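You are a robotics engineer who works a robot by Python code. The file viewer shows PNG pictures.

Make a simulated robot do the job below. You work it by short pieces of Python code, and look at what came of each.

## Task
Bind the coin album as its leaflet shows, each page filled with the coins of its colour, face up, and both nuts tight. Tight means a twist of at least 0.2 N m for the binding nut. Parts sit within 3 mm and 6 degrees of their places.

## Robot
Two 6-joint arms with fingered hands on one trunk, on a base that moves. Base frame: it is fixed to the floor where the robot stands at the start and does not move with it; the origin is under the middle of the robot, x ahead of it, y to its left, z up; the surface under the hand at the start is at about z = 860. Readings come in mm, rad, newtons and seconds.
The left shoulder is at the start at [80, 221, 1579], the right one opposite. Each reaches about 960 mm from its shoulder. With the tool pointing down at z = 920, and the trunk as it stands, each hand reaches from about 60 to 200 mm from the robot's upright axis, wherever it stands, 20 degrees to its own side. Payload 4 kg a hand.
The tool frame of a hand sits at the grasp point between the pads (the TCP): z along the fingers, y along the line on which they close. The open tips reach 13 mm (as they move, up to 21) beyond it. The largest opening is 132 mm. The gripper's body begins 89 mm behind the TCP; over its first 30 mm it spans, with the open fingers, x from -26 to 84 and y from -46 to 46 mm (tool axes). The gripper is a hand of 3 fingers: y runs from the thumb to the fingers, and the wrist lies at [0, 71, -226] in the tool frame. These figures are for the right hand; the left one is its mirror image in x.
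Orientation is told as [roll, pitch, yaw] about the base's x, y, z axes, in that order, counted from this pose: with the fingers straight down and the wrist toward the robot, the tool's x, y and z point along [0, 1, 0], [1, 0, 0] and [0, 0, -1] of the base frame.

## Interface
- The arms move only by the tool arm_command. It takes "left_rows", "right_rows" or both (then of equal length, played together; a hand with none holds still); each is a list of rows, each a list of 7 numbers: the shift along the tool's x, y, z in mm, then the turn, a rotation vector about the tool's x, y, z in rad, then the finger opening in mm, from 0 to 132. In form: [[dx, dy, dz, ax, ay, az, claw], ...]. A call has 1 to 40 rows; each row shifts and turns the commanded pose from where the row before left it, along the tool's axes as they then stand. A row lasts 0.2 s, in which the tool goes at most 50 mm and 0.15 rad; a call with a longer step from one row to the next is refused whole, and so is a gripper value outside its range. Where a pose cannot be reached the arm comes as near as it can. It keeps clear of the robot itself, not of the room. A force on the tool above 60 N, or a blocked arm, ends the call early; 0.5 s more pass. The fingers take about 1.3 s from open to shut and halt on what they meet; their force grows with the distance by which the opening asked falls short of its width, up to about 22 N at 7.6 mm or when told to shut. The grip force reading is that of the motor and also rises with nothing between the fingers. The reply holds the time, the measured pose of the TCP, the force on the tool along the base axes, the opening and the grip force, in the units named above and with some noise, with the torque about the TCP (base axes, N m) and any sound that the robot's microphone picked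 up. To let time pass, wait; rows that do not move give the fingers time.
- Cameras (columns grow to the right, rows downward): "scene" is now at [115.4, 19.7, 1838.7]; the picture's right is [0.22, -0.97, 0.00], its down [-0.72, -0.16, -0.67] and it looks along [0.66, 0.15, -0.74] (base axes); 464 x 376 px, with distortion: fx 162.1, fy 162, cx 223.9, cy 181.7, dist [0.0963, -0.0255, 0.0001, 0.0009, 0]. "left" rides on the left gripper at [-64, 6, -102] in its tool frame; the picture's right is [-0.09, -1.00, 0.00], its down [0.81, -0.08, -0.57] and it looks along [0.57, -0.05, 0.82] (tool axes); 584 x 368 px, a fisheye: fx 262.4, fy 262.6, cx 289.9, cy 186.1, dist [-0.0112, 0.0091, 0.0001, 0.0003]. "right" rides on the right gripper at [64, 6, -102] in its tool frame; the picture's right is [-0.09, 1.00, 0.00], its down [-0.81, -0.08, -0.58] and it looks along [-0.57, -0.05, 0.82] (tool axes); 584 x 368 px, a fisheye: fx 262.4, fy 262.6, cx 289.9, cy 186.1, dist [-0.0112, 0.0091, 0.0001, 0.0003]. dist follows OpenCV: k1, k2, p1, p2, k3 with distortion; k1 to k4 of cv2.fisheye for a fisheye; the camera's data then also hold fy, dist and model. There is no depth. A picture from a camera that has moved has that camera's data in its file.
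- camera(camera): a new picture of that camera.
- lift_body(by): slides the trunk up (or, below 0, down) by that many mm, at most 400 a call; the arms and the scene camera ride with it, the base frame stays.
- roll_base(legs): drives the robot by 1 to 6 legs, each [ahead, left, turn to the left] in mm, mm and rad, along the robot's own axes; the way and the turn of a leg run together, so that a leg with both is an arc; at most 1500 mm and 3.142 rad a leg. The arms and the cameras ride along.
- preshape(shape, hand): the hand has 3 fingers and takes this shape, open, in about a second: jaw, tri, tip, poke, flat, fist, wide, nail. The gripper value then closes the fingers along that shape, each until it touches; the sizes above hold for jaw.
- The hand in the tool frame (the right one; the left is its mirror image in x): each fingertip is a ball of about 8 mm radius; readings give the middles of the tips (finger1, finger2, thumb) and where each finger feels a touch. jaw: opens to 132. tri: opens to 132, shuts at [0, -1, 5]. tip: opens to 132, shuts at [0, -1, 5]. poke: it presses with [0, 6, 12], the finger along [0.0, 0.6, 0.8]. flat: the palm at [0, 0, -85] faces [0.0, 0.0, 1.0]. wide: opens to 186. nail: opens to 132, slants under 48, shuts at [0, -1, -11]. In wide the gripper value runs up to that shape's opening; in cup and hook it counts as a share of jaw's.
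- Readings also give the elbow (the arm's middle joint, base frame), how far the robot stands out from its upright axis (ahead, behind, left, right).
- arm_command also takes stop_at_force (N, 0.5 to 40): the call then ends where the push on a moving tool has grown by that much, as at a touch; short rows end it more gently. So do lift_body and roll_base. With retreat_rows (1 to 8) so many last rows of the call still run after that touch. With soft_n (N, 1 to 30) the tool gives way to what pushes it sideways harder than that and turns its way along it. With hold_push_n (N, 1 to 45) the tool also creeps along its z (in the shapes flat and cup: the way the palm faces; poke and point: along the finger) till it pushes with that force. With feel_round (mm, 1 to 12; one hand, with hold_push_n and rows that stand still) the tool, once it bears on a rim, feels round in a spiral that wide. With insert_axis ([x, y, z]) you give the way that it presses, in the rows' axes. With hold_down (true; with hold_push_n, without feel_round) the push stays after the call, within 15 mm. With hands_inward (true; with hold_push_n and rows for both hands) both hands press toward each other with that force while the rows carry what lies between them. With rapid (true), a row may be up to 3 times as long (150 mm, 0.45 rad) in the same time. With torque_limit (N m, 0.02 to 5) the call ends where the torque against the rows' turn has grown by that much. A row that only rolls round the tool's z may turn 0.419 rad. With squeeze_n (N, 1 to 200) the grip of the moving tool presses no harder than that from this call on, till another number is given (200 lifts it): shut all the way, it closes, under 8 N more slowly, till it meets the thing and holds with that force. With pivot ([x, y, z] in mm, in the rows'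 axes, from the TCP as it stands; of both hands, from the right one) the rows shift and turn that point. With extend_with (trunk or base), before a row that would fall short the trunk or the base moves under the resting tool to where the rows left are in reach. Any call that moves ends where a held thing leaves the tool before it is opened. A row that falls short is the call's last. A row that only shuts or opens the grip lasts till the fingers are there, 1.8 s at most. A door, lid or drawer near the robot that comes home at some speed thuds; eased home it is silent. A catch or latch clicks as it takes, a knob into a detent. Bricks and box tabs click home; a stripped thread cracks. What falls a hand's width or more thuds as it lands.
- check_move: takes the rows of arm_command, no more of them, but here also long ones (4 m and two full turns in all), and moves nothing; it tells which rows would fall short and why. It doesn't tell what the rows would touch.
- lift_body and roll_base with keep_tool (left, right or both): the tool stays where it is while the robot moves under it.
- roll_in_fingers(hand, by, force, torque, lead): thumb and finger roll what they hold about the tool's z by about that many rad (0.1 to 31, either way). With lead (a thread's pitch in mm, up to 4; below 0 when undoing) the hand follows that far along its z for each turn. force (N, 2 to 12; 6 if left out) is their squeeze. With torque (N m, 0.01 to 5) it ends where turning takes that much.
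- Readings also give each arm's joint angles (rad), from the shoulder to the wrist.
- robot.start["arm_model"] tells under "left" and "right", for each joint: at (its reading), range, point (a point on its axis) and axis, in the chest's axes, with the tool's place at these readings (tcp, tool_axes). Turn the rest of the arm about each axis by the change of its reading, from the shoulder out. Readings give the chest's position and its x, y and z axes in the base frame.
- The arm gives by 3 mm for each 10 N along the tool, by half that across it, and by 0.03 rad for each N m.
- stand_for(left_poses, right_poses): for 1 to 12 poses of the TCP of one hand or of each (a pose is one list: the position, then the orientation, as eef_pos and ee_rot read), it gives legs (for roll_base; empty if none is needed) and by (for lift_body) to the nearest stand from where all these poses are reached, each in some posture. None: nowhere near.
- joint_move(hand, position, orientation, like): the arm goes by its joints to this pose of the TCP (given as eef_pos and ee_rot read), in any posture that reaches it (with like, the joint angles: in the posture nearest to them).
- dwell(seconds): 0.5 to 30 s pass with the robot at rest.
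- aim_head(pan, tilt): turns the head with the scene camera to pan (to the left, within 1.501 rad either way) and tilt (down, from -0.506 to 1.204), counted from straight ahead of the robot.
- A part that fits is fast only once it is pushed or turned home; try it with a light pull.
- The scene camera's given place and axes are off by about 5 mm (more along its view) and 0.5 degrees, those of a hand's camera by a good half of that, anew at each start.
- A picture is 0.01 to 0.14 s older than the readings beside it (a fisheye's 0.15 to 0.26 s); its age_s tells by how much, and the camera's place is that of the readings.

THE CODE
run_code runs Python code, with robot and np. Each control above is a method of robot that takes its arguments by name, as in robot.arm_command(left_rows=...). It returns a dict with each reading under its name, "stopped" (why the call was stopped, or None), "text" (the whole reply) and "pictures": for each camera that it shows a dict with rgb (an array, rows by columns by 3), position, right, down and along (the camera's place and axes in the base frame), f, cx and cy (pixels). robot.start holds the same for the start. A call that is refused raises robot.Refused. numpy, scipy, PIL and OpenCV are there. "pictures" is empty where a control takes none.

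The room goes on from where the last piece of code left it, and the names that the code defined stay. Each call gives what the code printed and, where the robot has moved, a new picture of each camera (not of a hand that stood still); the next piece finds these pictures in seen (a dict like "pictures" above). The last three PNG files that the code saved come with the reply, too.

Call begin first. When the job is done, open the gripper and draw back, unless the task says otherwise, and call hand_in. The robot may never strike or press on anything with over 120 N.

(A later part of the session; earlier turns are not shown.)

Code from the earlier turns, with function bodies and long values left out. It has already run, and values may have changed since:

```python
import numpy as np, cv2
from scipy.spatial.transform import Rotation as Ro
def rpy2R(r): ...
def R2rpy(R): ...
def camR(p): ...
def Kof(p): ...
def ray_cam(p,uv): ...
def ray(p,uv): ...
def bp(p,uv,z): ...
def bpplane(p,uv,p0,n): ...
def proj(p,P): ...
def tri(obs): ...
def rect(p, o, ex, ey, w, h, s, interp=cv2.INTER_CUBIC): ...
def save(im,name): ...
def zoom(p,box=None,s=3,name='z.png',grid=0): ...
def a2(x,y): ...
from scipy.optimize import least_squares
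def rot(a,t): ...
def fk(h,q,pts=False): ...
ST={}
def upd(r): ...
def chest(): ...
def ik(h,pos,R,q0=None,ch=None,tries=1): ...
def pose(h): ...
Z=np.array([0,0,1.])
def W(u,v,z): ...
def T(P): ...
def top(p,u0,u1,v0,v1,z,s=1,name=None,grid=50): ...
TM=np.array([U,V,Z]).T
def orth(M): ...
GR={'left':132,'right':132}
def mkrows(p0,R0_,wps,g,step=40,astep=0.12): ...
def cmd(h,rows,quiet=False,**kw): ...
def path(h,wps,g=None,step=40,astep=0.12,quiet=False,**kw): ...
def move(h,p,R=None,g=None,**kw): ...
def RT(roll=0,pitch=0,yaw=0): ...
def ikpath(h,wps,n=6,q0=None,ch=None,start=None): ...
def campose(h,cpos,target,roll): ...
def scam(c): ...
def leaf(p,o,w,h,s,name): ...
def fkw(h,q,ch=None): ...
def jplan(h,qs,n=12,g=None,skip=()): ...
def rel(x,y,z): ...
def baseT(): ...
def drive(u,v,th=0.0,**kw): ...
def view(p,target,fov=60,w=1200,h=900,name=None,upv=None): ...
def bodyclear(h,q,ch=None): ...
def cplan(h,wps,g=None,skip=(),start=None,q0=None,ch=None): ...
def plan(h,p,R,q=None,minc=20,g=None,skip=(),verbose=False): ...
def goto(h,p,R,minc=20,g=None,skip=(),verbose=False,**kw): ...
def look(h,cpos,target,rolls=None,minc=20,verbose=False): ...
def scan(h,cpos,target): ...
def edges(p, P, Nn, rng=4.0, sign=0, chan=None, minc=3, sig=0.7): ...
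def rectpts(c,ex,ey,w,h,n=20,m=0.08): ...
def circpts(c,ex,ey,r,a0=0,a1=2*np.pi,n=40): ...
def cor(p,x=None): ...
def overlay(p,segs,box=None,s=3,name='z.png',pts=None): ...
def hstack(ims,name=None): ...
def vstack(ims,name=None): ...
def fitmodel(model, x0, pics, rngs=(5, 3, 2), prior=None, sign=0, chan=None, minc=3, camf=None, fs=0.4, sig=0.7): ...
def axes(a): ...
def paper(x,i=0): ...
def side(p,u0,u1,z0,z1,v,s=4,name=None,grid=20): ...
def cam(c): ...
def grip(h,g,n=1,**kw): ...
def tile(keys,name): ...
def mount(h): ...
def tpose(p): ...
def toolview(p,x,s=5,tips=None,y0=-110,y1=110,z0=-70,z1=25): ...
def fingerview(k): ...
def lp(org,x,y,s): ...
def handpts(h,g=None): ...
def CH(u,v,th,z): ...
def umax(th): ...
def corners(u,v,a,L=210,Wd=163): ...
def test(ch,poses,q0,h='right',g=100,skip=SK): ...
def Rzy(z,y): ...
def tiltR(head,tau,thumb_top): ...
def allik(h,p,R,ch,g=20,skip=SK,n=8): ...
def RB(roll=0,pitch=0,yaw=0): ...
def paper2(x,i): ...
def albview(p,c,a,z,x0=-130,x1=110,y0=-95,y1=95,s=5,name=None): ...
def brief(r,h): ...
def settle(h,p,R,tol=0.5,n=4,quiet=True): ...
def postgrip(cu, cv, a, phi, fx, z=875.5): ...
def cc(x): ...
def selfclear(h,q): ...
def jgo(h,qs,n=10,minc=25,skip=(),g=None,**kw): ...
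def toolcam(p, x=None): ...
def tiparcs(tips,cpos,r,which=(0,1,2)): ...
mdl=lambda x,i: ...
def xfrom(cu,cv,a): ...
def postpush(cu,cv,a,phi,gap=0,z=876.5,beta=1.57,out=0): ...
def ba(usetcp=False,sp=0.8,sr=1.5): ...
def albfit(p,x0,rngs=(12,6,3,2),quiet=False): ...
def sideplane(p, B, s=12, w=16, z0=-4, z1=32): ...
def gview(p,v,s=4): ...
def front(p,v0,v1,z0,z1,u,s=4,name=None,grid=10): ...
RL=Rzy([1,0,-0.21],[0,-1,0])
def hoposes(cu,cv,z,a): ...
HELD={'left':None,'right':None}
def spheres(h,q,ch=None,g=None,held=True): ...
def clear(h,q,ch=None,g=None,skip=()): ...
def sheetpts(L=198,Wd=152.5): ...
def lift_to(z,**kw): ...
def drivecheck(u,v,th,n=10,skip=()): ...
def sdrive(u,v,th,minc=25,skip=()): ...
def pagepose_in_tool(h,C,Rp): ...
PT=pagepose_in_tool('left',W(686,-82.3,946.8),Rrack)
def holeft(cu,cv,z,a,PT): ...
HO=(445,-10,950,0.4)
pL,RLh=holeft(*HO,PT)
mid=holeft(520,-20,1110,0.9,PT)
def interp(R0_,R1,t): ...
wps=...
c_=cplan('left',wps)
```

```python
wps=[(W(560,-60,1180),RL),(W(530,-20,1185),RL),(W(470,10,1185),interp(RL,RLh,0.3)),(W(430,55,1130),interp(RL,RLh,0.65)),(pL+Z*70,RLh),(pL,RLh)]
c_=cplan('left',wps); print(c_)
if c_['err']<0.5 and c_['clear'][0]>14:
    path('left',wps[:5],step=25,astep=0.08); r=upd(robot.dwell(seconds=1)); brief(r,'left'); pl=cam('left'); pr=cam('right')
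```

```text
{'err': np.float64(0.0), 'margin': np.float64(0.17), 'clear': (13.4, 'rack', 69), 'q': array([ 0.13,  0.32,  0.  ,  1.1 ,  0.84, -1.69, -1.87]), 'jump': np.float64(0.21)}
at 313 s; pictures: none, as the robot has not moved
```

```python
HO=(435,-10,950,0.4); pL,RLh=holeft(*HO,PT)
wps=[(W(560,-60,1185),RL),(W(530,-20,1195),RL),(W(465,10,1200),interp(RL,RLh,0.3)),(W(420,55,1150),interp(RL,RLh,0.65)),(pL+Z*70,RLh),(pL,RLh)]
c_=cplan('left',wps); print(c_)
if c_['err']<0.5 and c_['clear'][0]>13:
    path('left',wps[:5],step=25,astep=0.08); r=upd(robot.dwell(seconds=1)); brief(r,'left'); pl=cam('left'); pr=cam('right')
```

```text
{'err': np.float64(0.0), 'margin': np.float64(0.16), 'clear': (19.9, 'other', 14), 'q': array([ 0.14,  0.29,  0.  ,  1.14,  0.84, -1.7 , -1.87]), 'jump': np.float64(0.21)}
t=320.4 left T=[ 414.6   81.8 1020.9] rpy=[3.018, -1.566, 1.894] F=[-0.5  1.7 -1.4] w=0.4 gf=21.7  left_touch=[[-11.6, 1.9, 3.7], [11.9, 1.4, 4.0], [-0.5, -2.7, 4.1]]
t=321.4 left T=[ 414.8   81.9 1020.5] rpy=[2.986, -1.568, 1.929] F=[-0.2  0.1 -0.6] w=0.4 gf=21.4  left_touch=[[-11.2, 2.5, 4.5], [11.9, 1.8, 4.2], [0.2, -3.3, 4.0]]
at 321 s; pictures: scene, left
```

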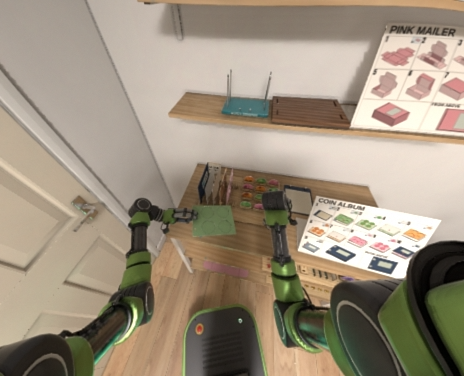

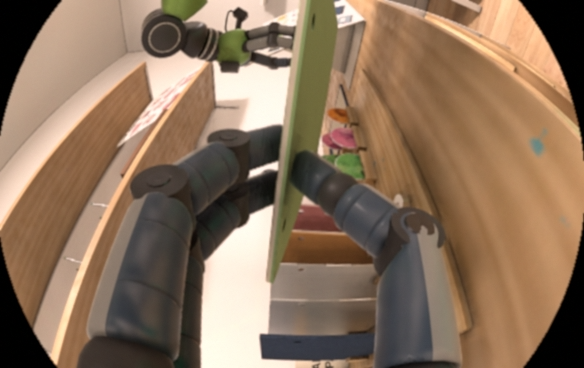

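```python
move('left',pL+Z*25,RLh,step=15)
upd(robot.preshape(shape='wide',hand='right')); GR['right']=186
Rh=RT(0,0,np.pi+0.4)
goto('right',W(450,-110,1040),RT(0,0,3.1),minc=15)
goto('right',W(440,-25,1030),Rh,minc=15); pr=scam('right'); print(ST['right_joint angles'])
zoom(pr,None,2,'a.png',grid=50);
```

```text
t=323.4 left T=[417.6  77.3 975.3] rpy=[2.997, -1.567, 1.917] F=[-0.6  1.3 -0.4] w=0.4 gf=22.1  left_touch=[[-11.3, 2.8, 3.7], [12.0, 1.7, 4.3], [0.0, -3.2, 4.2]]
t=327.2 right T=[ 450.5 -112.  1038.4] rpy=[-0.004, -0.005, 3.101] F=[ 0.1 -1.2 -0.1] w=183.6 gf=0.1 
t=329.4 right T=[ 439.3  -23.7 1031.6] rpy=[0.002, 0.0, -2.741] F=[ 0.2 -0.8  1.6] w=183.6 gf=0.1 
[-0.461, 0.15, 0.0, 2.056, -0.264, -1.546, -2.813]
at 330 s; pictures: scene, right, left, a.png
```

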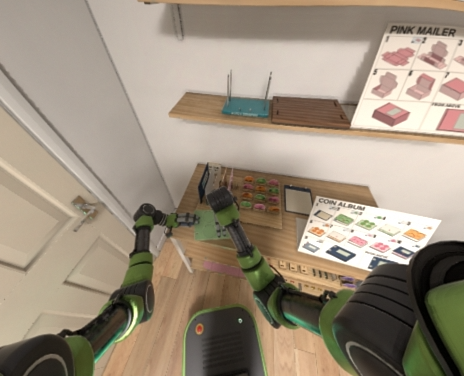

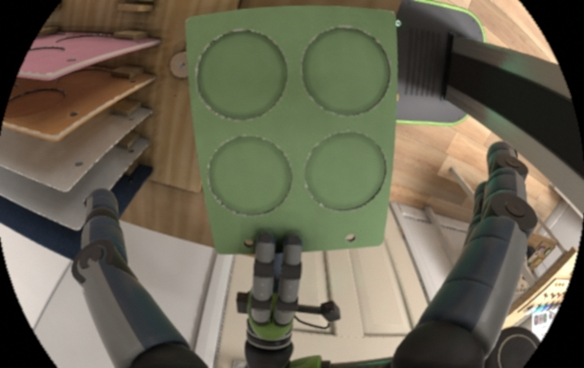

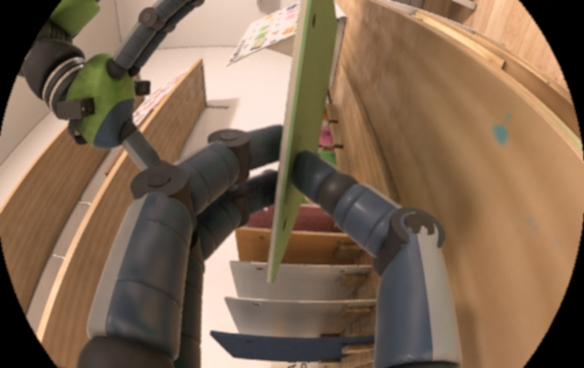

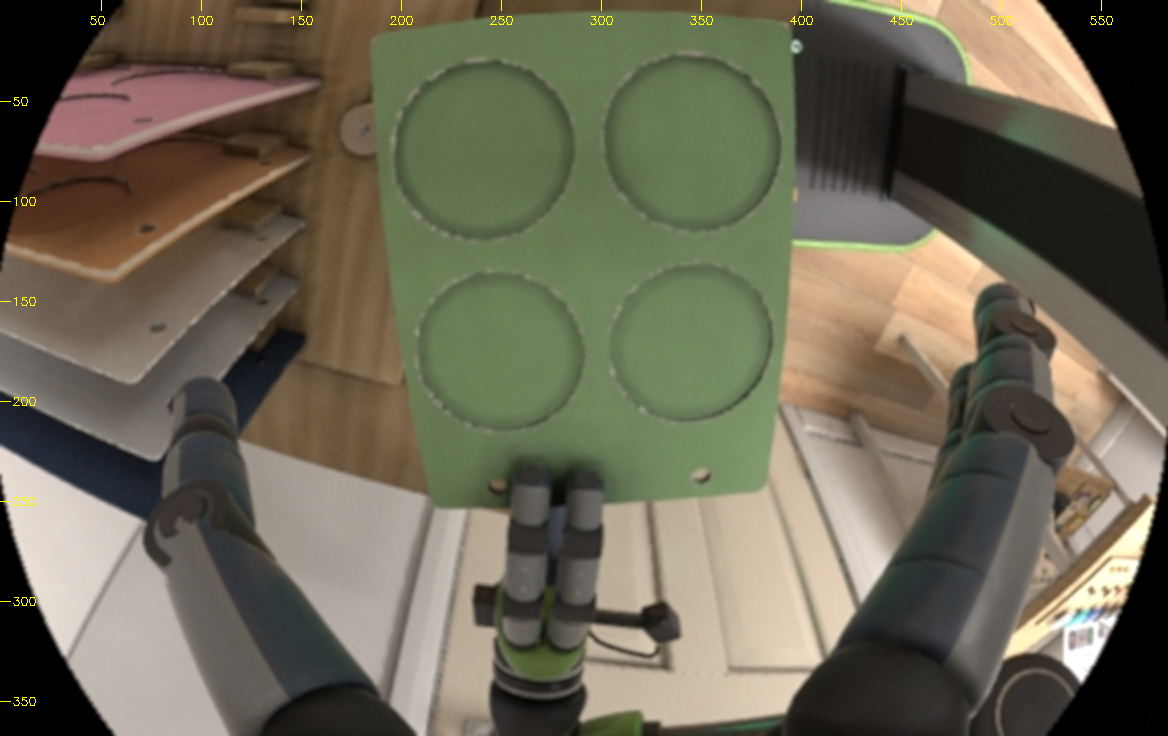

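```python
def pnp(p,Pobj,uv,C0,R0_):
    f=lambda x:(proj(p,C0+x[:3]+np.array(Pobj)@(Ro.from_rotvec(x[3:]).as_matrix()@R0_).T)-np.array(uv)).ravel()
    r=least_squares(f,np.zeros(6)); return C0+r.x[:3],Ro.from_rotvec(r.x[3:]).as_matrix()@R0_,np.abs(r.fun).max()
SZ={'page':(198,152.5,-87.5),'leaf':(198,152.5,-87.5),'cover':(208,162,-87.5)}
def sheetsegs(C,R,sz,holes=True,n=24):
    s=rectpts(C,R[:,0],R[:,1],sz[0],sz[1],n=n,m=0.05)
    if holes:
        for y in (-45,45): s+=circpts(C+R@[sz[2],y,0],R[:,0],R[:,1],4.0,n=10)
    return s
def sheetfit(p,C0,R0_,kind='page',rngs=(8,4,2,1.5),pp=20,pr=0.2,name=None,holes=False,minc=3):
    pc=cor(p); sz=SZ[kind]
    mdl=lambda x,i:sheetsegs(C0+x[:3],Ro.from_rotvec(x[3:6]).as_matrix()@R0_,sz,holes)
    x,q,E=fitmodel(mdl,np.zeros(6),[pc],rngs=rngs,prior=[pp]*3+[pr]*3,minc=minc)
    C,R=C0+x[:3],Ro.from_rotvec(x[3:6]).as_matrix()@R0_
    print('sheet',T(C),'rpy',np.round(Ro.from_matrix(TM.T@R).as_euler('xyz'),3).tolist(),q)
    if name: overlay(pc,sheetsegs(C,R,sz),None,3,name,E[0])
    return C,R
ex,ey=axes(0.4); Rp0=np.array([ex,ey,Z]).T
C,R,e=pnp(cor(pr),[[99,76,0],[99,-76,0],[-99,76,0],[-99,-76,0]],[[184,19],[396,10],[215,255],[383,245]],W(435,-10,975),Rp0); print(e)
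C,R=sheetfit(pr,C,R,name='a.png')
def flat(p,C,R,x0=-110,x1=110,y0=-90,y1=90,s=5,name=None,marks=()):
    im=rect(cor(p),C+R@[x0,y1,0],R[:,0],-R[:,1],x1-x0,y1-y0,s).copy()
    for x in range(int(np.ceil(x0/10))*10,int(x1)+1,10):
        X=int((x-x0)*s); cv2.line(im,(X,0),(X,10),(255,255,0),1)
        if x%20==0: cv2.putText(im,str(x),(X-12,22),0,0.4,(255,255,0),1)
    for y in range(int(np.ceil(y0/10))*10,int(y1)+1,10):
        Y=int((y1-y)*s); cv2.line(im,(0,Y),(10,Y),(255,255,0),1)
        if y%20==0: cv2.putText(im,str(y),(12,Y+4),0,0.4,(255,255,0),1)
    for x,y,r in marks: cv2.circle(im,(int((x-x0)*s*16),int((y1-y)*s*16)),int(r*s*16),(255,0,0),1,cv2.LINE_AA,4)
    if name: save(im,name)
    return im
PK=[(-26.5,38.2),(-26.5,-38.2),(50.5,38.2),(50.5,-38.2)]
flat(pr,C,R,name='b.png',marks=[(x,y,32.5) for x,y in PK]+[(-87.5,45,4),(-87.5,-45,4)]);
```

```text
1.471334673466174
sheet [430.95 -10.27 958.68] rpy [0.036, 0.211, -1.218] [(91, 90, 0.13)]
at 330 s; pictures: a.png, b.png
```

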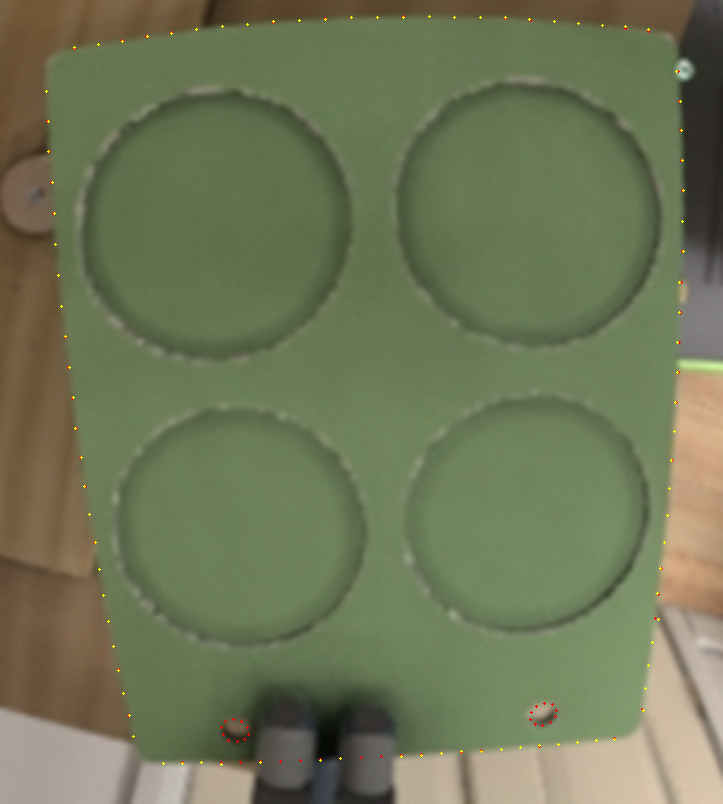

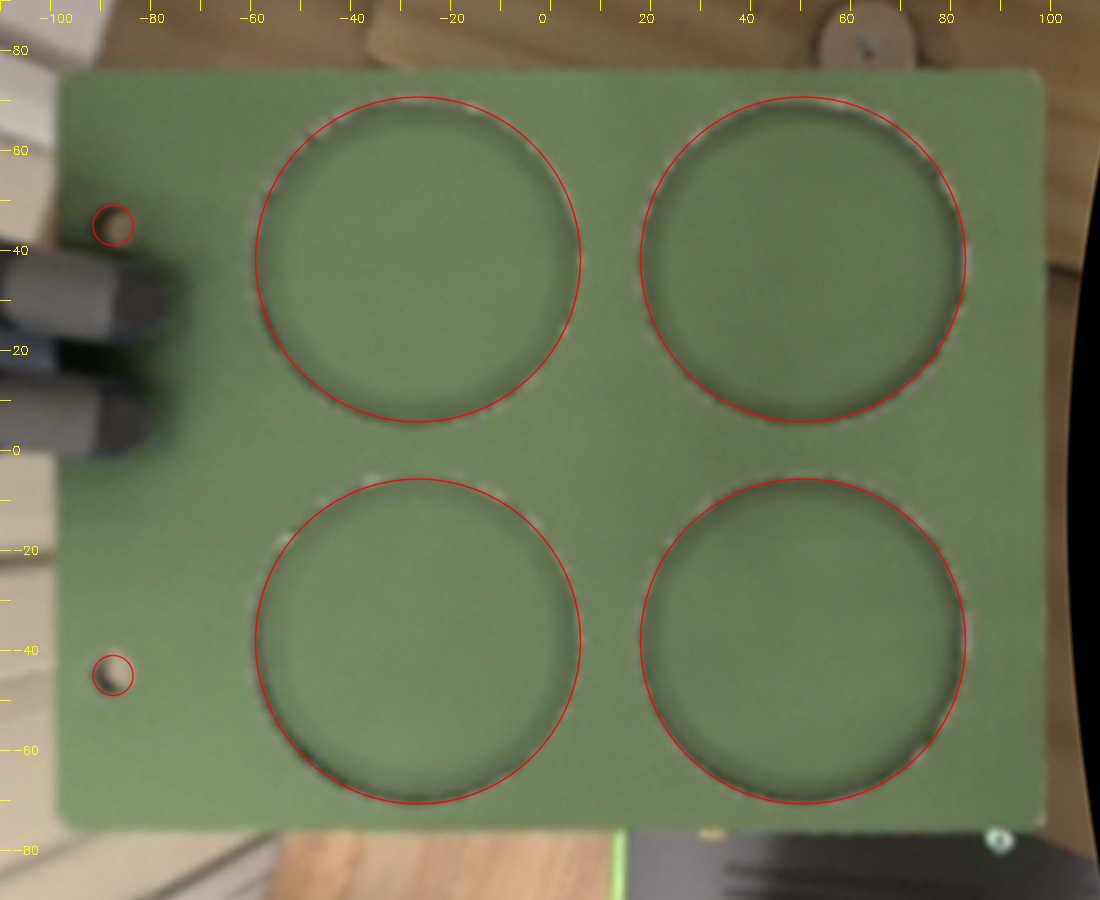

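```python
PT=pagepose_in_tool('left',C,R); HELD['left']=PT[0]+sheetpts()@PT[1].T
HO=(432,-10,960,0.35); pL,RLh=holeft(*HO,PT)
print(cplan('left',[(pL,RLh)]))
move('left',pL,RLh,step=8,astep=0.04)
ex,ey=axes(HO[3]); Rp0=np.array([ex,ey,Z]).T
Rh=RT(0,0,np.pi+HO[3]); move('right',W(432,-10,995),Rh,g=180)
pr=scam('right'); C,R=sheetfit(pr,W(*HO[:3]),Rp0,name='a.png')
tp,tR=tpose(pr); print(tR.T@(C-tp), T(tp), T(pose('right')[0]))
```

```text
{'err': np.float64(0.0), 'margin': np.float64(0.29), 'clear': (24.0, 'table', 12), 'q': array([ 0.16,  0.36,  0.  ,  0.91,  1.02, -1.69, -1.97]), 'jump': np.float64(0.18)}
t=331.5 left T=[416.3  80.8 956.8] rpy=[-3.129, -1.357, 1.762] F=[-0.1  0.8 -0.3] w=0.7 gf=22.0  left_touch=[[-10.9, 0.6, 4.5], [12.5, 2.1, 4.2], [-0.1, -3.3, 3.9]]
t=332.4 right T=[432.   -9.8 993.7] rpy=[0.003, 0.001, -2.787] F=[ 0.1  0.4 -0.6] w=180.9 gf=0.0 
sheet [431.1   -9.83 959.79] rpy [0.007, 0.006, -1.218] [(63, 60, 0.13)]
[-2.76  0.68 34.85] [432.57 -12.12 994.64] [432.02 -10.11 993.4 ]
at 333 s; pictures: scene, right, left, a.png
```

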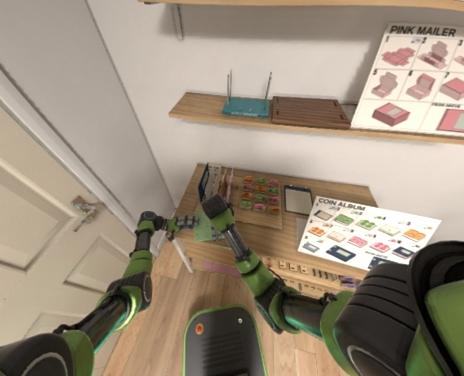

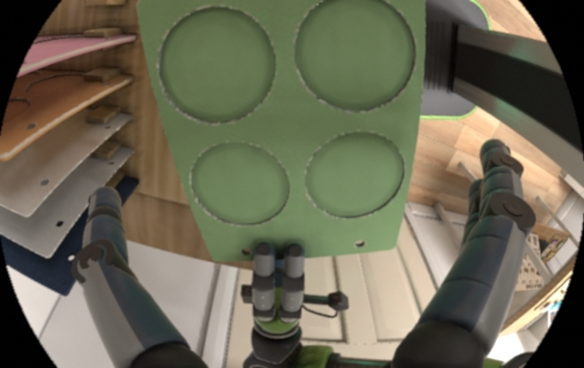

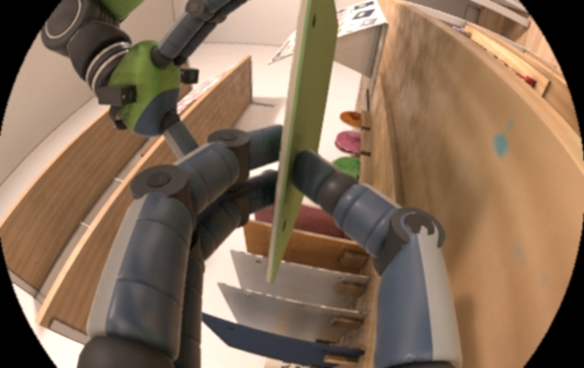

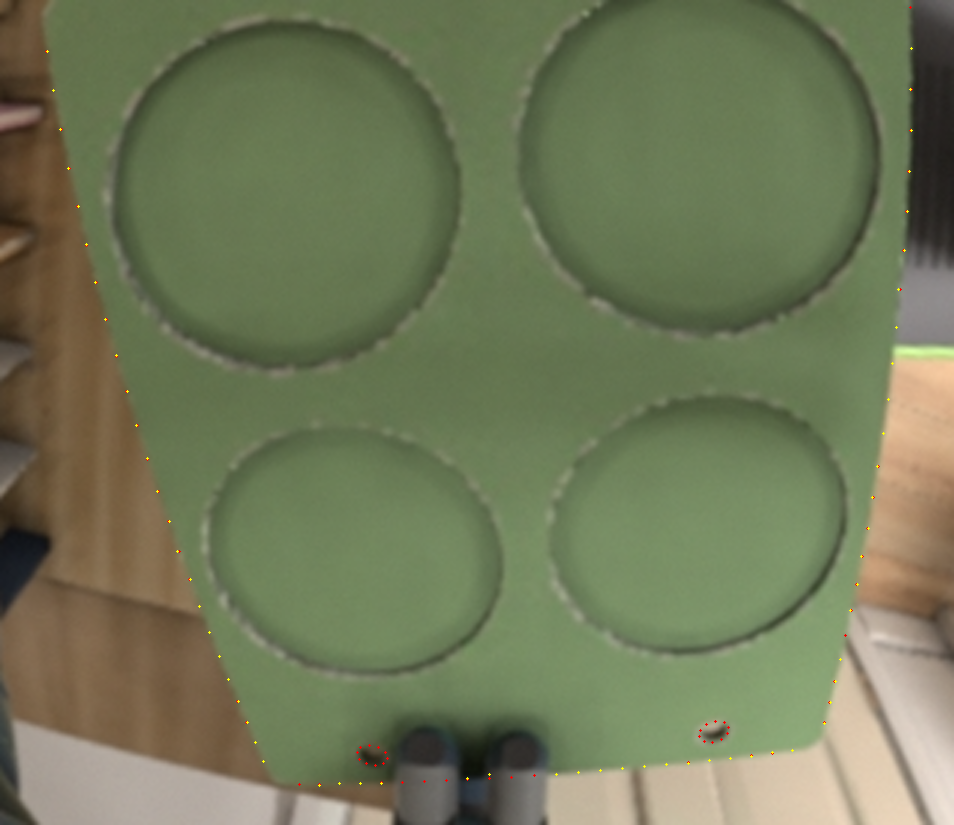

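```python
def relmove(h,p,C,R,Ct,Rt=np.eye(3),**kw):
    # move the tool so that the object (C,R), as seen in picture p, gets the pose (Ct,Rt) in the tool frame
    tp,tR=tpose(p); Rn=R@Rt.T; pn=C-Rn@Ct
    mp,mR=p['tcp']; return mp+(pn-tp),Rn@tR.T@mR
RPT=np.diag([1,-1,-1.])   # page frame in the right tool frame
pn,Rn=relmove('right',pr,C,R,np.array([4,-0.5,-2.5]),RPT)
move('right',pn,Rn,g=168,step=8); settle('right',pn,Rn,quiet=False)
pr=scam('right'); C,R=sheetfit(pr,C,R,rngs=(4,2,1.5)); tp,tR=tpose(pr); print(tR.T@(C-tp),Ro.from_matrix(tR.T@R@RPT).as_rotvec()*1000)
```

```text
t=334.4 right T=[428.7  -3.7 956.2] rpy=[-0.003, 0.008, -2.789] F=[-0.8 -0.3 -0.5] w=168.2 gf=0.1 
settled [ 0.7   0.47 -1.26]
sheet [430.76  -9.15 958.47] rpy [0.002, 0.009, -1.217] [(65, 61, 0.1)]
[ 3.8  -0.34 -3.59] [-5.01  2.76  7.11]
at 338 s; pictures: scene, right
```

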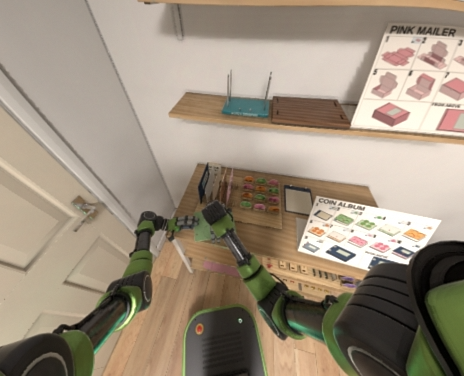

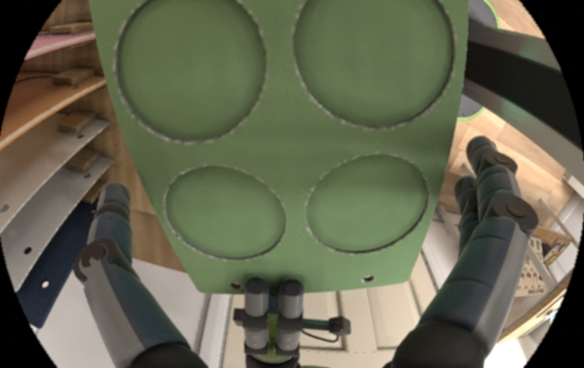

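```python
r=cmd('right',[[0,0,0,0,0,0,157]]*3,squeeze_n=12); print(r['right_fingertips'])
r=cmd('right',[[0,0,0,0,0,0,140]]*6,squeeze_n=12); print(r['right_fingertips']); brief(r,'left')
pr=scam('right'); C,R=sheetfit(pr,C,R,rngs=(4,2,1.5)); tp,tR=tpose(pr); print(tR.T@(C-tp),Ro.from_matrix(tR.T@R@RPT).as_rotvec()*1000)
```

```text
t=338.7 right T=[429.4  -3.7 954.7] rpy=[-0.013, 0.008, -2.782] F=[ 0.  -0.2 -0.2] w=157.7 gf=0.0 
[[12.0, 86.5, -2.2], [-11.9, 87.0, -2.7], [-0.4, -86.8, -3.8]]
t=341.0 right T=[429.4  -3.7 954.8] rpy=[-0.013, 0.008, -2.782] F=[-0.  -0.2  0.7] w=138.1 gf=0.5  right_touch=[None, [-12.8, 77.1, 11.7], [-0.6, -75.0, 10.9]]
[[12.3, 76.9, 4.3], [-11.8, 78.0, 2.9], [-0.8, -78.5, 2.9]]
t=341.0 left T=[416.3  80.7 956.3] rpy=[-3.12, -1.355, 1.749] F=[ 0.2  0.3 -1.3] w=1.5 gf=21.7  left_touch=[[-11.6, 1.2, 3.8], [11.2, 2.4, 3.9], [-0.1, -3.2, 5.1]]
sheet [425.03  -9.78 952.36] rpy [0.036, 0.081, -1.267] [(37, 31, 0.08)]
[2.51 5.36 2.7 ] [ 31.57 -67.15  58.47]
at 341 s; pictures: scene, right
```

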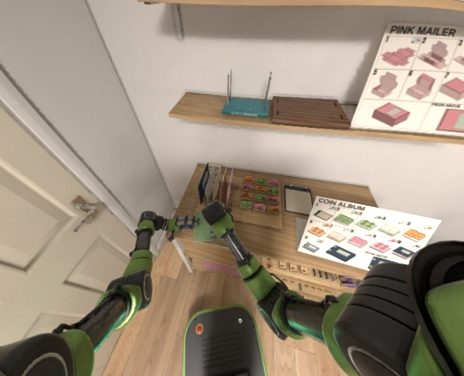

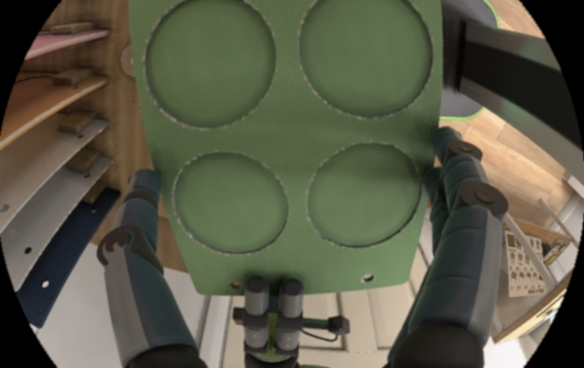

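```python
r=cmd('right',[[0,0,0,0,0,0,172]]*4)
def inhand(C,R,kind='page',rngs=(10,5,3,1.5),h='right',name=None):
    p=scam(h); C,R=sheetfit(p,C,R,kind,rngs=rngs,name=name); tp,tR=tpose(p); print('   in tool',tR.T@(C-tp),np.round(Ro.from_matrix(tR.T@R@RPT).as_rotvec(),3).tolist()); return p,C,R
pr,C,R=inhand(C,R)
pn,Rn=relmove('right',pr,C,R,np.array([4,-0.5,-11]),RPT)
move('right',pn,Rn,g=172,step=8); pr,C,R=inhand(C,R)
for g in (166,163,160,157,154):
    r=cmd('right',[[0,0,0,0,0,0,g]]*3,squeeze_n=6); print(r['right_fingertips'])
pr,C,R=inhand(C,R)
```

```text
t=343.0 right T=[429.4  -3.7 954.7] rpy=[-0.013, 0.008, -2.782] F=[ 0.1 -0.2  0. ] w=172.8 gf=0.1 
sheet [427.75 -11.65 950.71] rpy [0.013, 0.103, -1.254] [(51, 41, 0.16)]
   in tool [5.23 3.49 4.22] [0.008, -0.09, 0.046]
t=344.6 right T=[425.8  -6.6 939.8] rpy=[-0.097, 0.006, -2.828] F=[ 0.7 -0.2  0.3] w=172.8 gf=0.0 
sheet [427.97 -11.   951.24] rpy [0.006, 0.093, -1.248] [(49, 44, 0.1)]
   in tool [  2.69  -1.34 -11.05] [-0.004, 0.005, -0.009]
t=346.0 right T=[425.8  -6.8 939.8] rpy=[-0.097, 0.006, -2.828] F=[-0.  -0.2 -0.1] w=166.8 gf=0.1 
[[11.9, 91.0, -6.6], [-12.1, 90.8, -5.3], [0.6, -91.8, -6.7]]
t=347.9 right T=[425.7  -6.5 939.3] rpy=[-0.097, 0.006, -2.828] F=[0.4 0.1 0.1] w=163.4 gf=0.0  right_touch=[None, None, [-0.3, -78.7, -10.8]]
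[[11.9, 88.6, -4.8], [-12.1, 89.6, -5.0], [0.1, -90.9, -6.7]]
t=349.2 right T=[425.8  -6.2 939.3] rpy=[-0.097, 0.006, -2.828] F=[0.4 0.  0.3] w=163.4 gf=0.0  right_touch=[None, None, [0.7, -78.4, -8.7]]
[[12.1, 87.5, -2.3], [-11.6, 87.9, -4.2], [0.6, -88.7, -5.3]]
t=350.4 right T=[425.8  -6.2 939.4] rpy=[-0.097, 0.008, -2.83] F=[ 0.6 -0.2  0.6] w=157.7 gf=4.2  right_touch=[[10.8, 75.8, -9.7], [-12.5, 76.8, -10.7], [-0.1, -77.8, -6.5]]
[[11.8, 85.9, -2.1], [-11.8, 84.8, -2.7], [-0.3, -87.4, -2.9]]
t=351.2 right T=[425.8  -6.2 939.4] rpy=[-0.097, 0.008, -2.83] F=[ 0.8 -0.1  0.8] w=157.8 gf=5.9  right_touch=[[11.2, 75.9, -10.5], [-13.0, 75.7, -10.0], [-0.8, -77.7, -7.4]]
[[12.8, 85.4, -0.9], [-11.8, 84.8, -2.7], [-0.3, -87.4, -2.9]]
sheet [427.92  -9.31 950.54] rpy [-0.016, 0.101, -1.249] [(62, 58, 0.12)]
   in tool [  1.59  -1.55 -10.53] [-0.026, -0.003, -0.008]
at 352 s; pictures: scene, right
```

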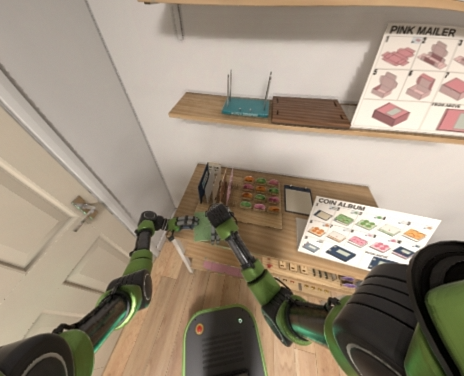

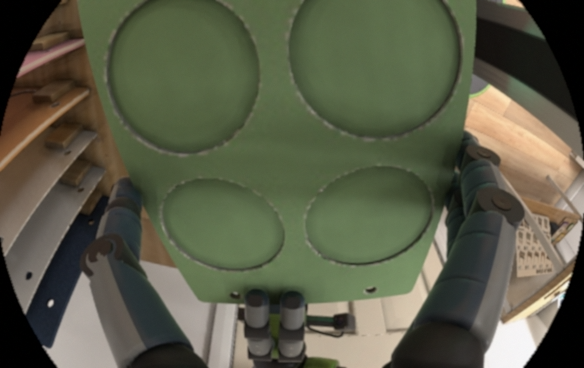

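```python
r=upd(robot.dwell(seconds=3)); brief(r,'right')
r=cmd('right',[[0,0,0,0,0,0,151]]*4,squeeze_n=11); print(r['right_fingertips'])
r=upd(robot.dwell(seconds=3)); brief(r,'right')
pr,C,R=inhand(C,R,rngs=(4,2,1.5))
# turn the page back up about the left pinch
piv=pose('left')[0]; p0,R0_=pose('right'); Q=rot(R[:,1],-0.09)
r=move('right',piv+Q@(p0-piv),Q@R0_,step=1.5,astep=0.02)
pr,C,R=inhand(piv+Q@(C-piv),Q@R,rngs=(10,5,3,1.5))
```

```text
t=354.7 right T=[425.8  -6.2 939.4] rpy=[-0.097, 0.008, -2.828] F=[0.7 0.  0.7] w=157.8 gf=5.9  right_touch=[[11.2, 76.0, -10.2], [-11.4, 76.1, -10.7], [0.9, -77.1, -6.7]]
t=355.7 right T=[425.8  -6.2 939.5] rpy=[-0.097, 0.008, -2.828] F=[ 0.7 -0.1  0.8] w=158.6 gf=11.1  right_touch=[[11.1, 75.8, -8.9], [-11.8, 75.3, -10.0], [0.0, -78.4, -4.7]]
[[12.7, 83.6, -2.1], [-11.8, 84.0, -0.8], [-0.7, -86.1, -2.8]]
t=358.7 right T=[425.9  -6.4 939.5] rpy=[-0.097, 0.008, -2.83] F=[ 0.7 -0.2  1.1] w=158.3 gf=11.2  right_touch=[[11.4, 76.1, -10.0], [-12.1, 75.3, -9.8], [0.2, -77.5, -4.4]]
sheet [427.8   -9.26 949.74] rpy [-0.022, 0.11, -1.249] [(59, 56, 0.11)]
   in tool [ 1.57 -1.46 -9.59] [-0.033, -0.012, -0.008]
t=360.8 right T=[425.3  -7.6 950.1] rpy=[-0.012, 0.012, -2.829] F=[-0.2  0.3  0.6] w=157.4 gf=11.3  right_touch=[[11.1, 74.9, -9.0], [-11.7, 75.1, -9.8], [-0.5, -79.4, 0.5]]
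sheet [429.22 -11.23 954.98] rpy [-0.065, 0.067, -1.247] [(65, 59, 0.14)]
   in tool [ 1.97 -2.74 -5.62] [-0.079, -0.058, -0.011]
at 361 s; pictures: scene, right
```

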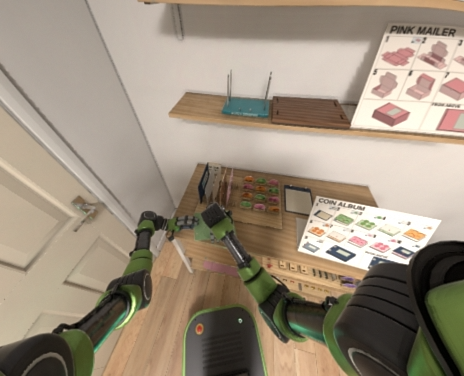

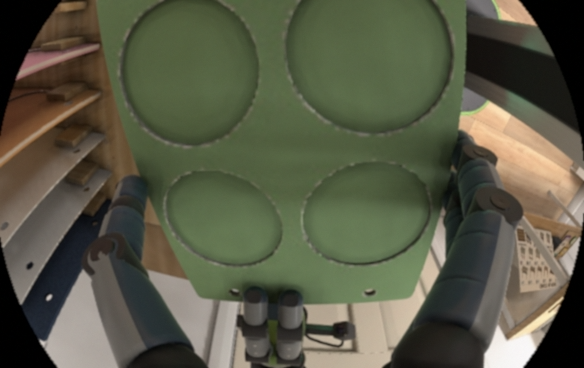

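```python
r=cmd('right',[[0,0,0,0,0,0,174]]*4)
pr,C,R=inhand(C,R)
RG=rot([1,0,0],0.075)@RPT
pn,Rn=relmove('right',pr,C,R,np.array([4,-1.5,-12.5]),RG)
move('right',pn,Rn,g=174,step=8); pr,C,R=inhand(C,R)
for g in (168,165,162,159,156):
    r=cmd('right',[[0,0,0,0,0,0,g]]*3,squeeze_n=6)
r=cmd('right',[[0,0,0,0,0,0,152]]*4,squeeze_n=11); print(r['right_fingertips'])
pr,C,R=inhand(C,R)
```

```text
t=362.9 right T=[425.   -7.4 949.9] rpy=[-0.009, 0.013, -2.829] F=[-0.8 -0.7  0.4] w=172.6 gf=0.1 
sheet [428.72 -14.35 953.38] rpy [-0.015, 0.091, -1.262] [(50, 47, 0.18)]
   in tool [ 6.9  -1.82 -5.56] [-0.027, -0.08, 0.005]
t=364.3 right T=[425.8  -7.8 942.5] rpy=[-0.089, -0.085, -2.825] F=[0.  0.4 0. ] w=172.5 gf=0.0 
sheet [427.88 -11.41 955.22] rpy [-0.023, 0.062, -1.248] [(46, 45, 0.08)]
   in tool [  1.04  -1.   -12.42] [0.061, 0.027, -0.011]
t=366.3 right T=[425.5  -7.8 942.5] rpy=[-0.089, -0.085, -2.825] F=[0.3 0.  0.2] w=167.6 gf=0.0 
t=367.3 right T=[425.6  -7.8 942.6] rpy=[-0.089, -0.085, -2.825] F=[ 0.9 -0.   0.1] w=165.7 gf=0.1  right_touch=[None, None, [-0.3, -77.8, -16.1]]
t=368.6 right T=[425.7  -8.  942.7] rpy=[-0.089, -0.083, -2.825] F=[ 1.1 -0.2  0.2] w=161.5 gf=3.6  right_touch=[None, [-10.9, 78.0, -6.1], [-0.8, -76.4, -13.8]]
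t=369.6 right T=[425.8  -7.9 942.7] rpy=[-0.089, -0.083, -2.825] F=[ 1.3 -0.5  0.6] w=159.6 gf=3.0  right_touch=[[11.8, 76.9, -4.9], [-11.1, 76.5, -5.3], [0.1, -75.8, -14.9]]
t=370.9 right T=[425.6  -7.9 942.7] rpy=[-0.089, -0.083, -2.825] F=[ 1.1 -0.5  0.7] w=156.8 gf=4.0  right_touch=[[11.6, 78.0, -3.9], [-11.2, 76.8, -4.5], [-0.3, -75.9, -11.6]]
t=371.8 right T=[425.8  -7.9 942.8] rpy=[-0.089, -0.083, -2.825] F=[ 0.9 -0.4  0.7] w=156.3 gf=10.7  right_touch=[[11.5, 76.6, -2.8], [-12.5, 77.0, -3.7], [0.4, -75.6, -10.7]]
[[12.4, 83.6, -1.3], [-11.7, 83.8, -1.1], [0.4, -86.6, -2.5]]
sheet [429.07  -7.87 954.88] rpy [-0.049, 0.051, -1.229] [(46, 42, 0.11)]
   in tool [ -2.11  -4.01 -12.85] [0.034, 0.039, -0.031]
at 372 s; pictures: scene, right
```

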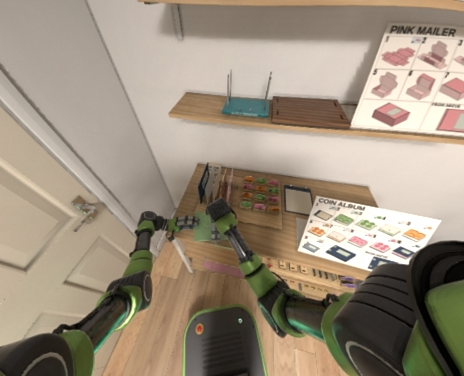

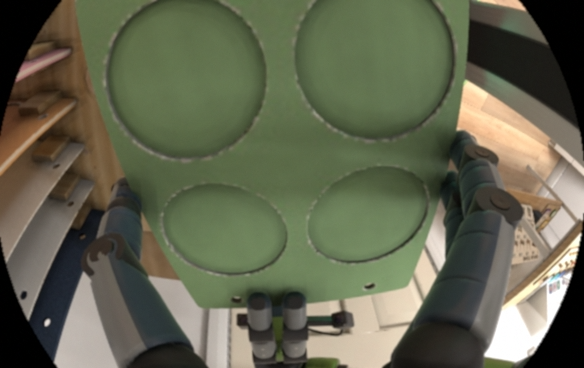

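```python
COL={'green':dict(chan=(-1,1,0),sign=-1,minc=1.5),None:dict(minc=3)}
def sheetfit(p,C0,R0_,kind='page',rngs=(8,4,2,1.5),pp=20,pr=0.2,name=None,holes=False,col='green'):
    pc=cor(p); sz=SZ[kind]
    mdl=lambda x,i:sheetsegs(C0+x[:3],Ro.from_rotvec(x[3:6]).as_matrix()@R0_,sz,holes,n=36)
    x,q,E=fitmodel(mdl,np.zeros(6),[pc],rngs=rngs,prior=[pp]*3+[pr]*3,**COL[col])
    C,R=C0+x[:3],Ro.from_rotvec(x[3:6]).as_matrix()@R0_
    print('sheet',T(C),'rpy',np.round(Ro.from_matrix(TM.T@R).as_euler('xyz'),3).tolist(),q)
    if name: overlay(pc,sheetsegs(C,R,sz),None,3,name,E[0])
    return C,R
def inhand(C,R,kind='page',rngs=(16,10,5,3,1.5),h='right',name=None,col='green'):
    p=scam(h); C,R=sheetfit(p,C,R,kind,rngs=rngs,name=name,col=col); tp,tR=tpose(p); print('   in tool',tR.T@(C-tp),np.round(Ro.from_matrix(tR.T@R@RPT).as_rotvec(),3).tolist()); return p,C,R
pr,C,R=inhand(C,R)
piv=pose('left')[0]; p0,R0_=pose('right'); Q=rot(R[:,1],-0.09)
r=move('right',piv+Q@(p0-piv),Q@R0_,step=1.5,astep=0.02)
pr,C,R=inhand(piv+Q@(C-piv),Q@R,name='a.png')
```

```text
sheet [425.53 -10.34 951.33] rpy [-0.034, 0.092, -1.265] [(88, 86, 0.1)]
   in tool [-0.53 -0.19 -9.08] [0.052, -0.005, 0.003]
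t=374.6 right T=[426.5 -10.1 950.7] rpy=[-0.002, -0.09, -2.822] F=[ 0.3  0.9 -0.7] w=155.3 gf=9.8  right_touch=[[10.8, 75.2, -2.2], [-12.1, 76.9, -2.6], [0.1, -77.2, -10.3]]
sheet [428.57  -9.9  958.63] rpy [-0.045, 0.018, -1.254] [(87, 86, 0.1)]
   in tool [-0.62 -1.07 -8.45] [0.046, -0.018, 0.002]
at 375 s; pictures: scene, right, a.png
```

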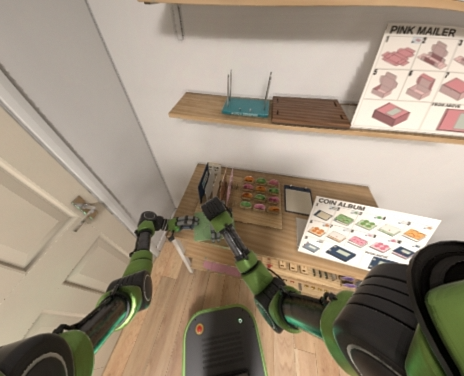

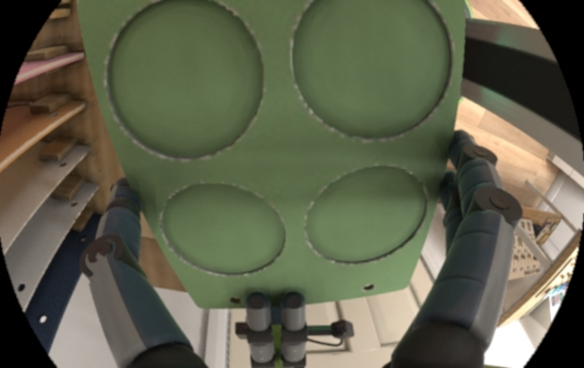

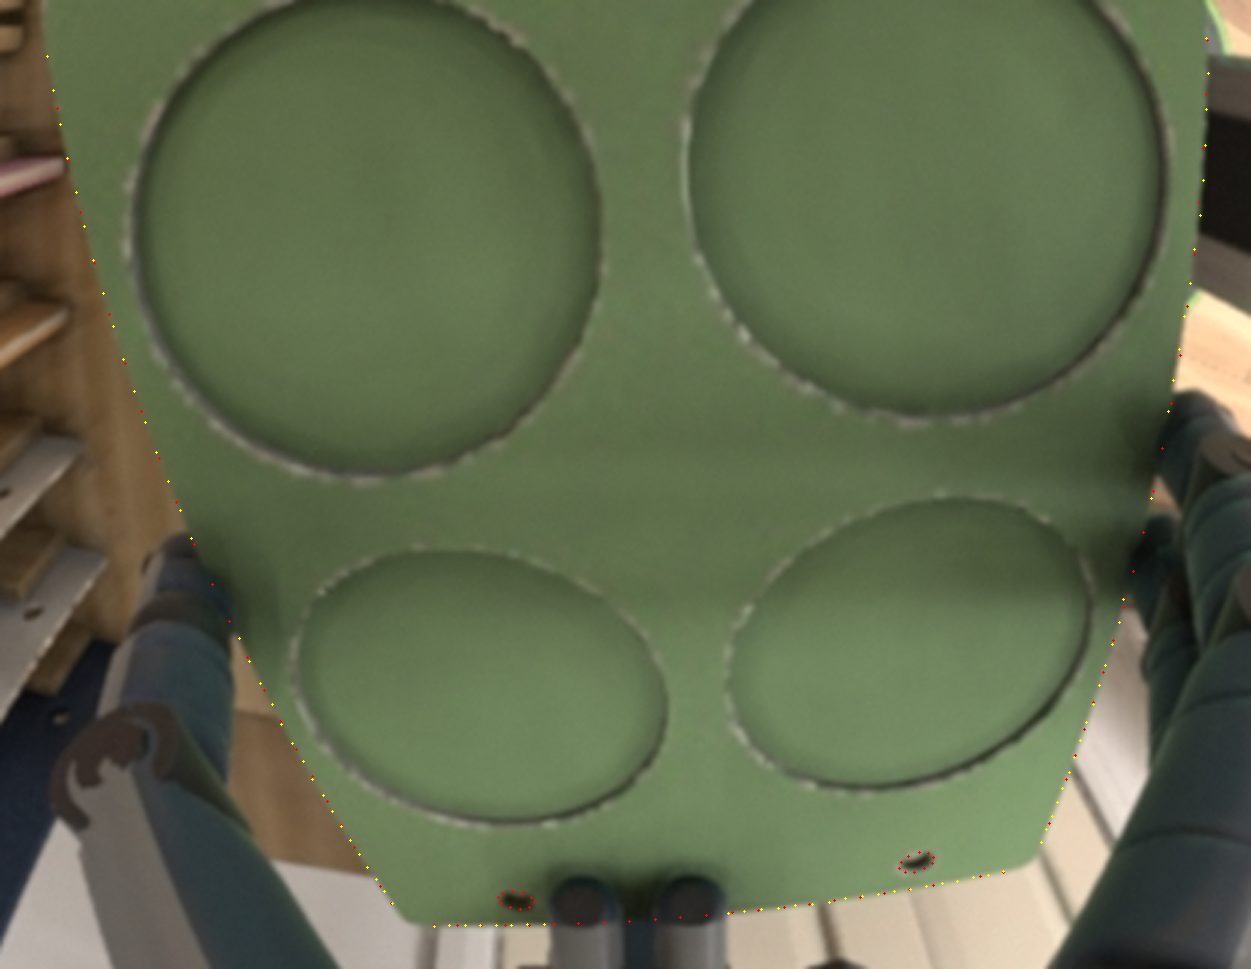

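```python
r=cmd('left',[[0,0,0,0,0,0,9]]*4); r=cmd('left',[[0,0,0,0,0,0,16]]*3)
r=upd(robot.dwell(seconds=2)); brief(r,'right'); brief(r,'left')
pr,C,R=inhand(C,R)
r=upd(robot.dwell(seconds=6)); brief(r,'right')
pr,C,R=inhand(C,R,rngs=(3,1.5))
```

```text
t=376.4 left T=[415.1  80.7 956.8] rpy=[-3.114, -1.352, 1.75] F=[ 0.   0.1 -0.6] w=11.0 gf=0.1 STOP stopped in row 1 (right hand): the held thing left the tool; the commanded pose is now the measured one left_touch=[[-12.1, 6.4, 0.5], [11.0, 4.3, 0.2], [0.3, -6.9, 8.3]]
t=377.4 left T=[415.   80.7 956.8] rpy=[-3.114, -1.352, 1.75] F=[-0.  -0.1 -0.2] w=16.7 gf=0.0  left_touch=[None, None, [-0.2, -12.6, 10.0]]
t=379.4 right T=[426.4 -10.2 950.7] rpy=[0.0, -0.091, -2.822] F=[-0.1 -0.1 -0. ] w=150.6 gf=0.1 
t=379.4 left T=[415.   80.7 956.8] rpy=[-3.114, -1.352, 1.75] F=[ 0.1  0.  -0.4] w=15.2 gf=0.1  left_touch=[None, None, [-0.2, -10.0, 11.1]]
sheet [411.72 -19.73 951.91] rpy [0.19, 0.037, -1.396] [(64, 62, 0.1)]
   in tool [ 3.42 17.13  0.1 ] [0.285, -0.03, 0.147]
t=385.9 right T=[426.4 -10.2 950.7] rpy=[0.0, -0.091, -2.822] F=[-0.1 -0.  -0. ] w=150.6 gf=0.0 
sheet [412.26 -23.2  951.66] rpy [0.188, 0.044, -1.39] [(66, 64, 0.1)]
   in tool [ 6.88 17.69  0.4 ] [0.284, -0.037, 0.141]
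at 386 s; pictures: scene, right, left
```

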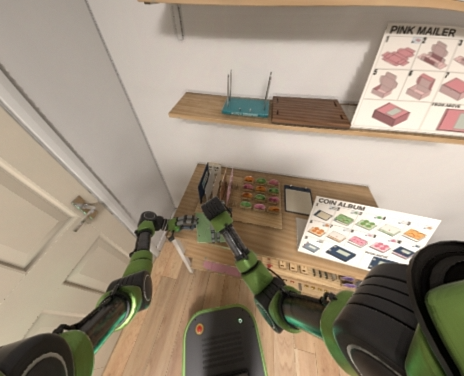

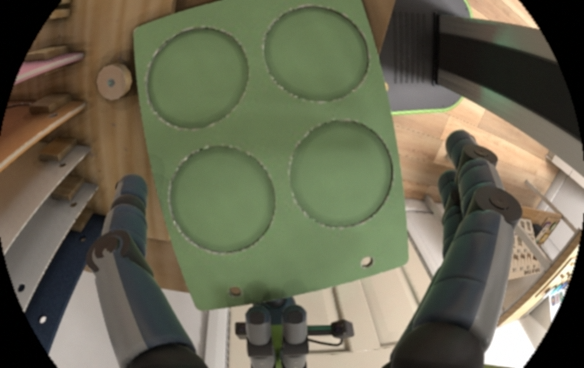

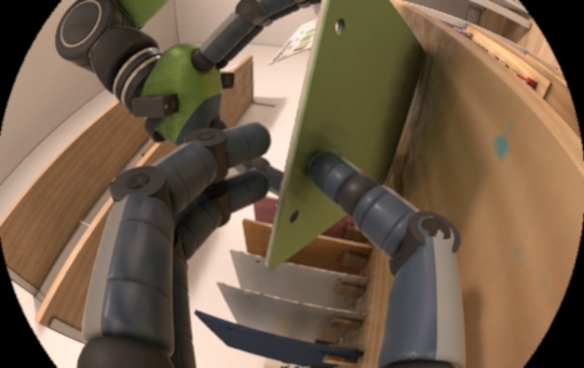

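```python
C1,R1,e=pnp(cor(pr),[[99,76,0],[-99,76,0],[-99,-76,0],[-87.5,45,0],[-87.5,-45,0],[50.5,-38.2,0]],[[132,28],[194,312],[410,265],[236,292],[367,262],[316,53]],C,R); print(e)
C,R=sheetfit(pr,C1,R1,name='a.png')
for c_ in ([99,76,0],[99,-76,0],[-99,76,0],[-99,-76,0]): print(c_,T(C+R@c_))
lp_,lR=pose('left')
for t_ in ST['left_fingertips']: print('tip in page',R.T@(lp_+lR@t_-C))
print(R.T@lR)
```

```text
2.5328113698633956
sheet [434.41  -8.85 914.88] rpy [0.075, 0.451, -1.161] [(117, 113, 0.11)]
[99, 76, 0] [540.39 -62.69 876.85]
[99, -76, 0] [ 399.38 -118.5   866.64]
[-99, 76, 0] [469.44 100.8  963.11]
[-99, -76, 0] [328.42  44.99 952.9 ]
tip in page [-107.78    6.95   13.32]
tip in page [-102.86   30.66   12.64]
tip in page [-84.85  15.83 -13.63]
[[ 0.18 -0.62  0.77]
 [ 0.98  0.11 -0.15]
 [ 0.01  0.78  0.62]]
at 386 s; pictures: a.png
```

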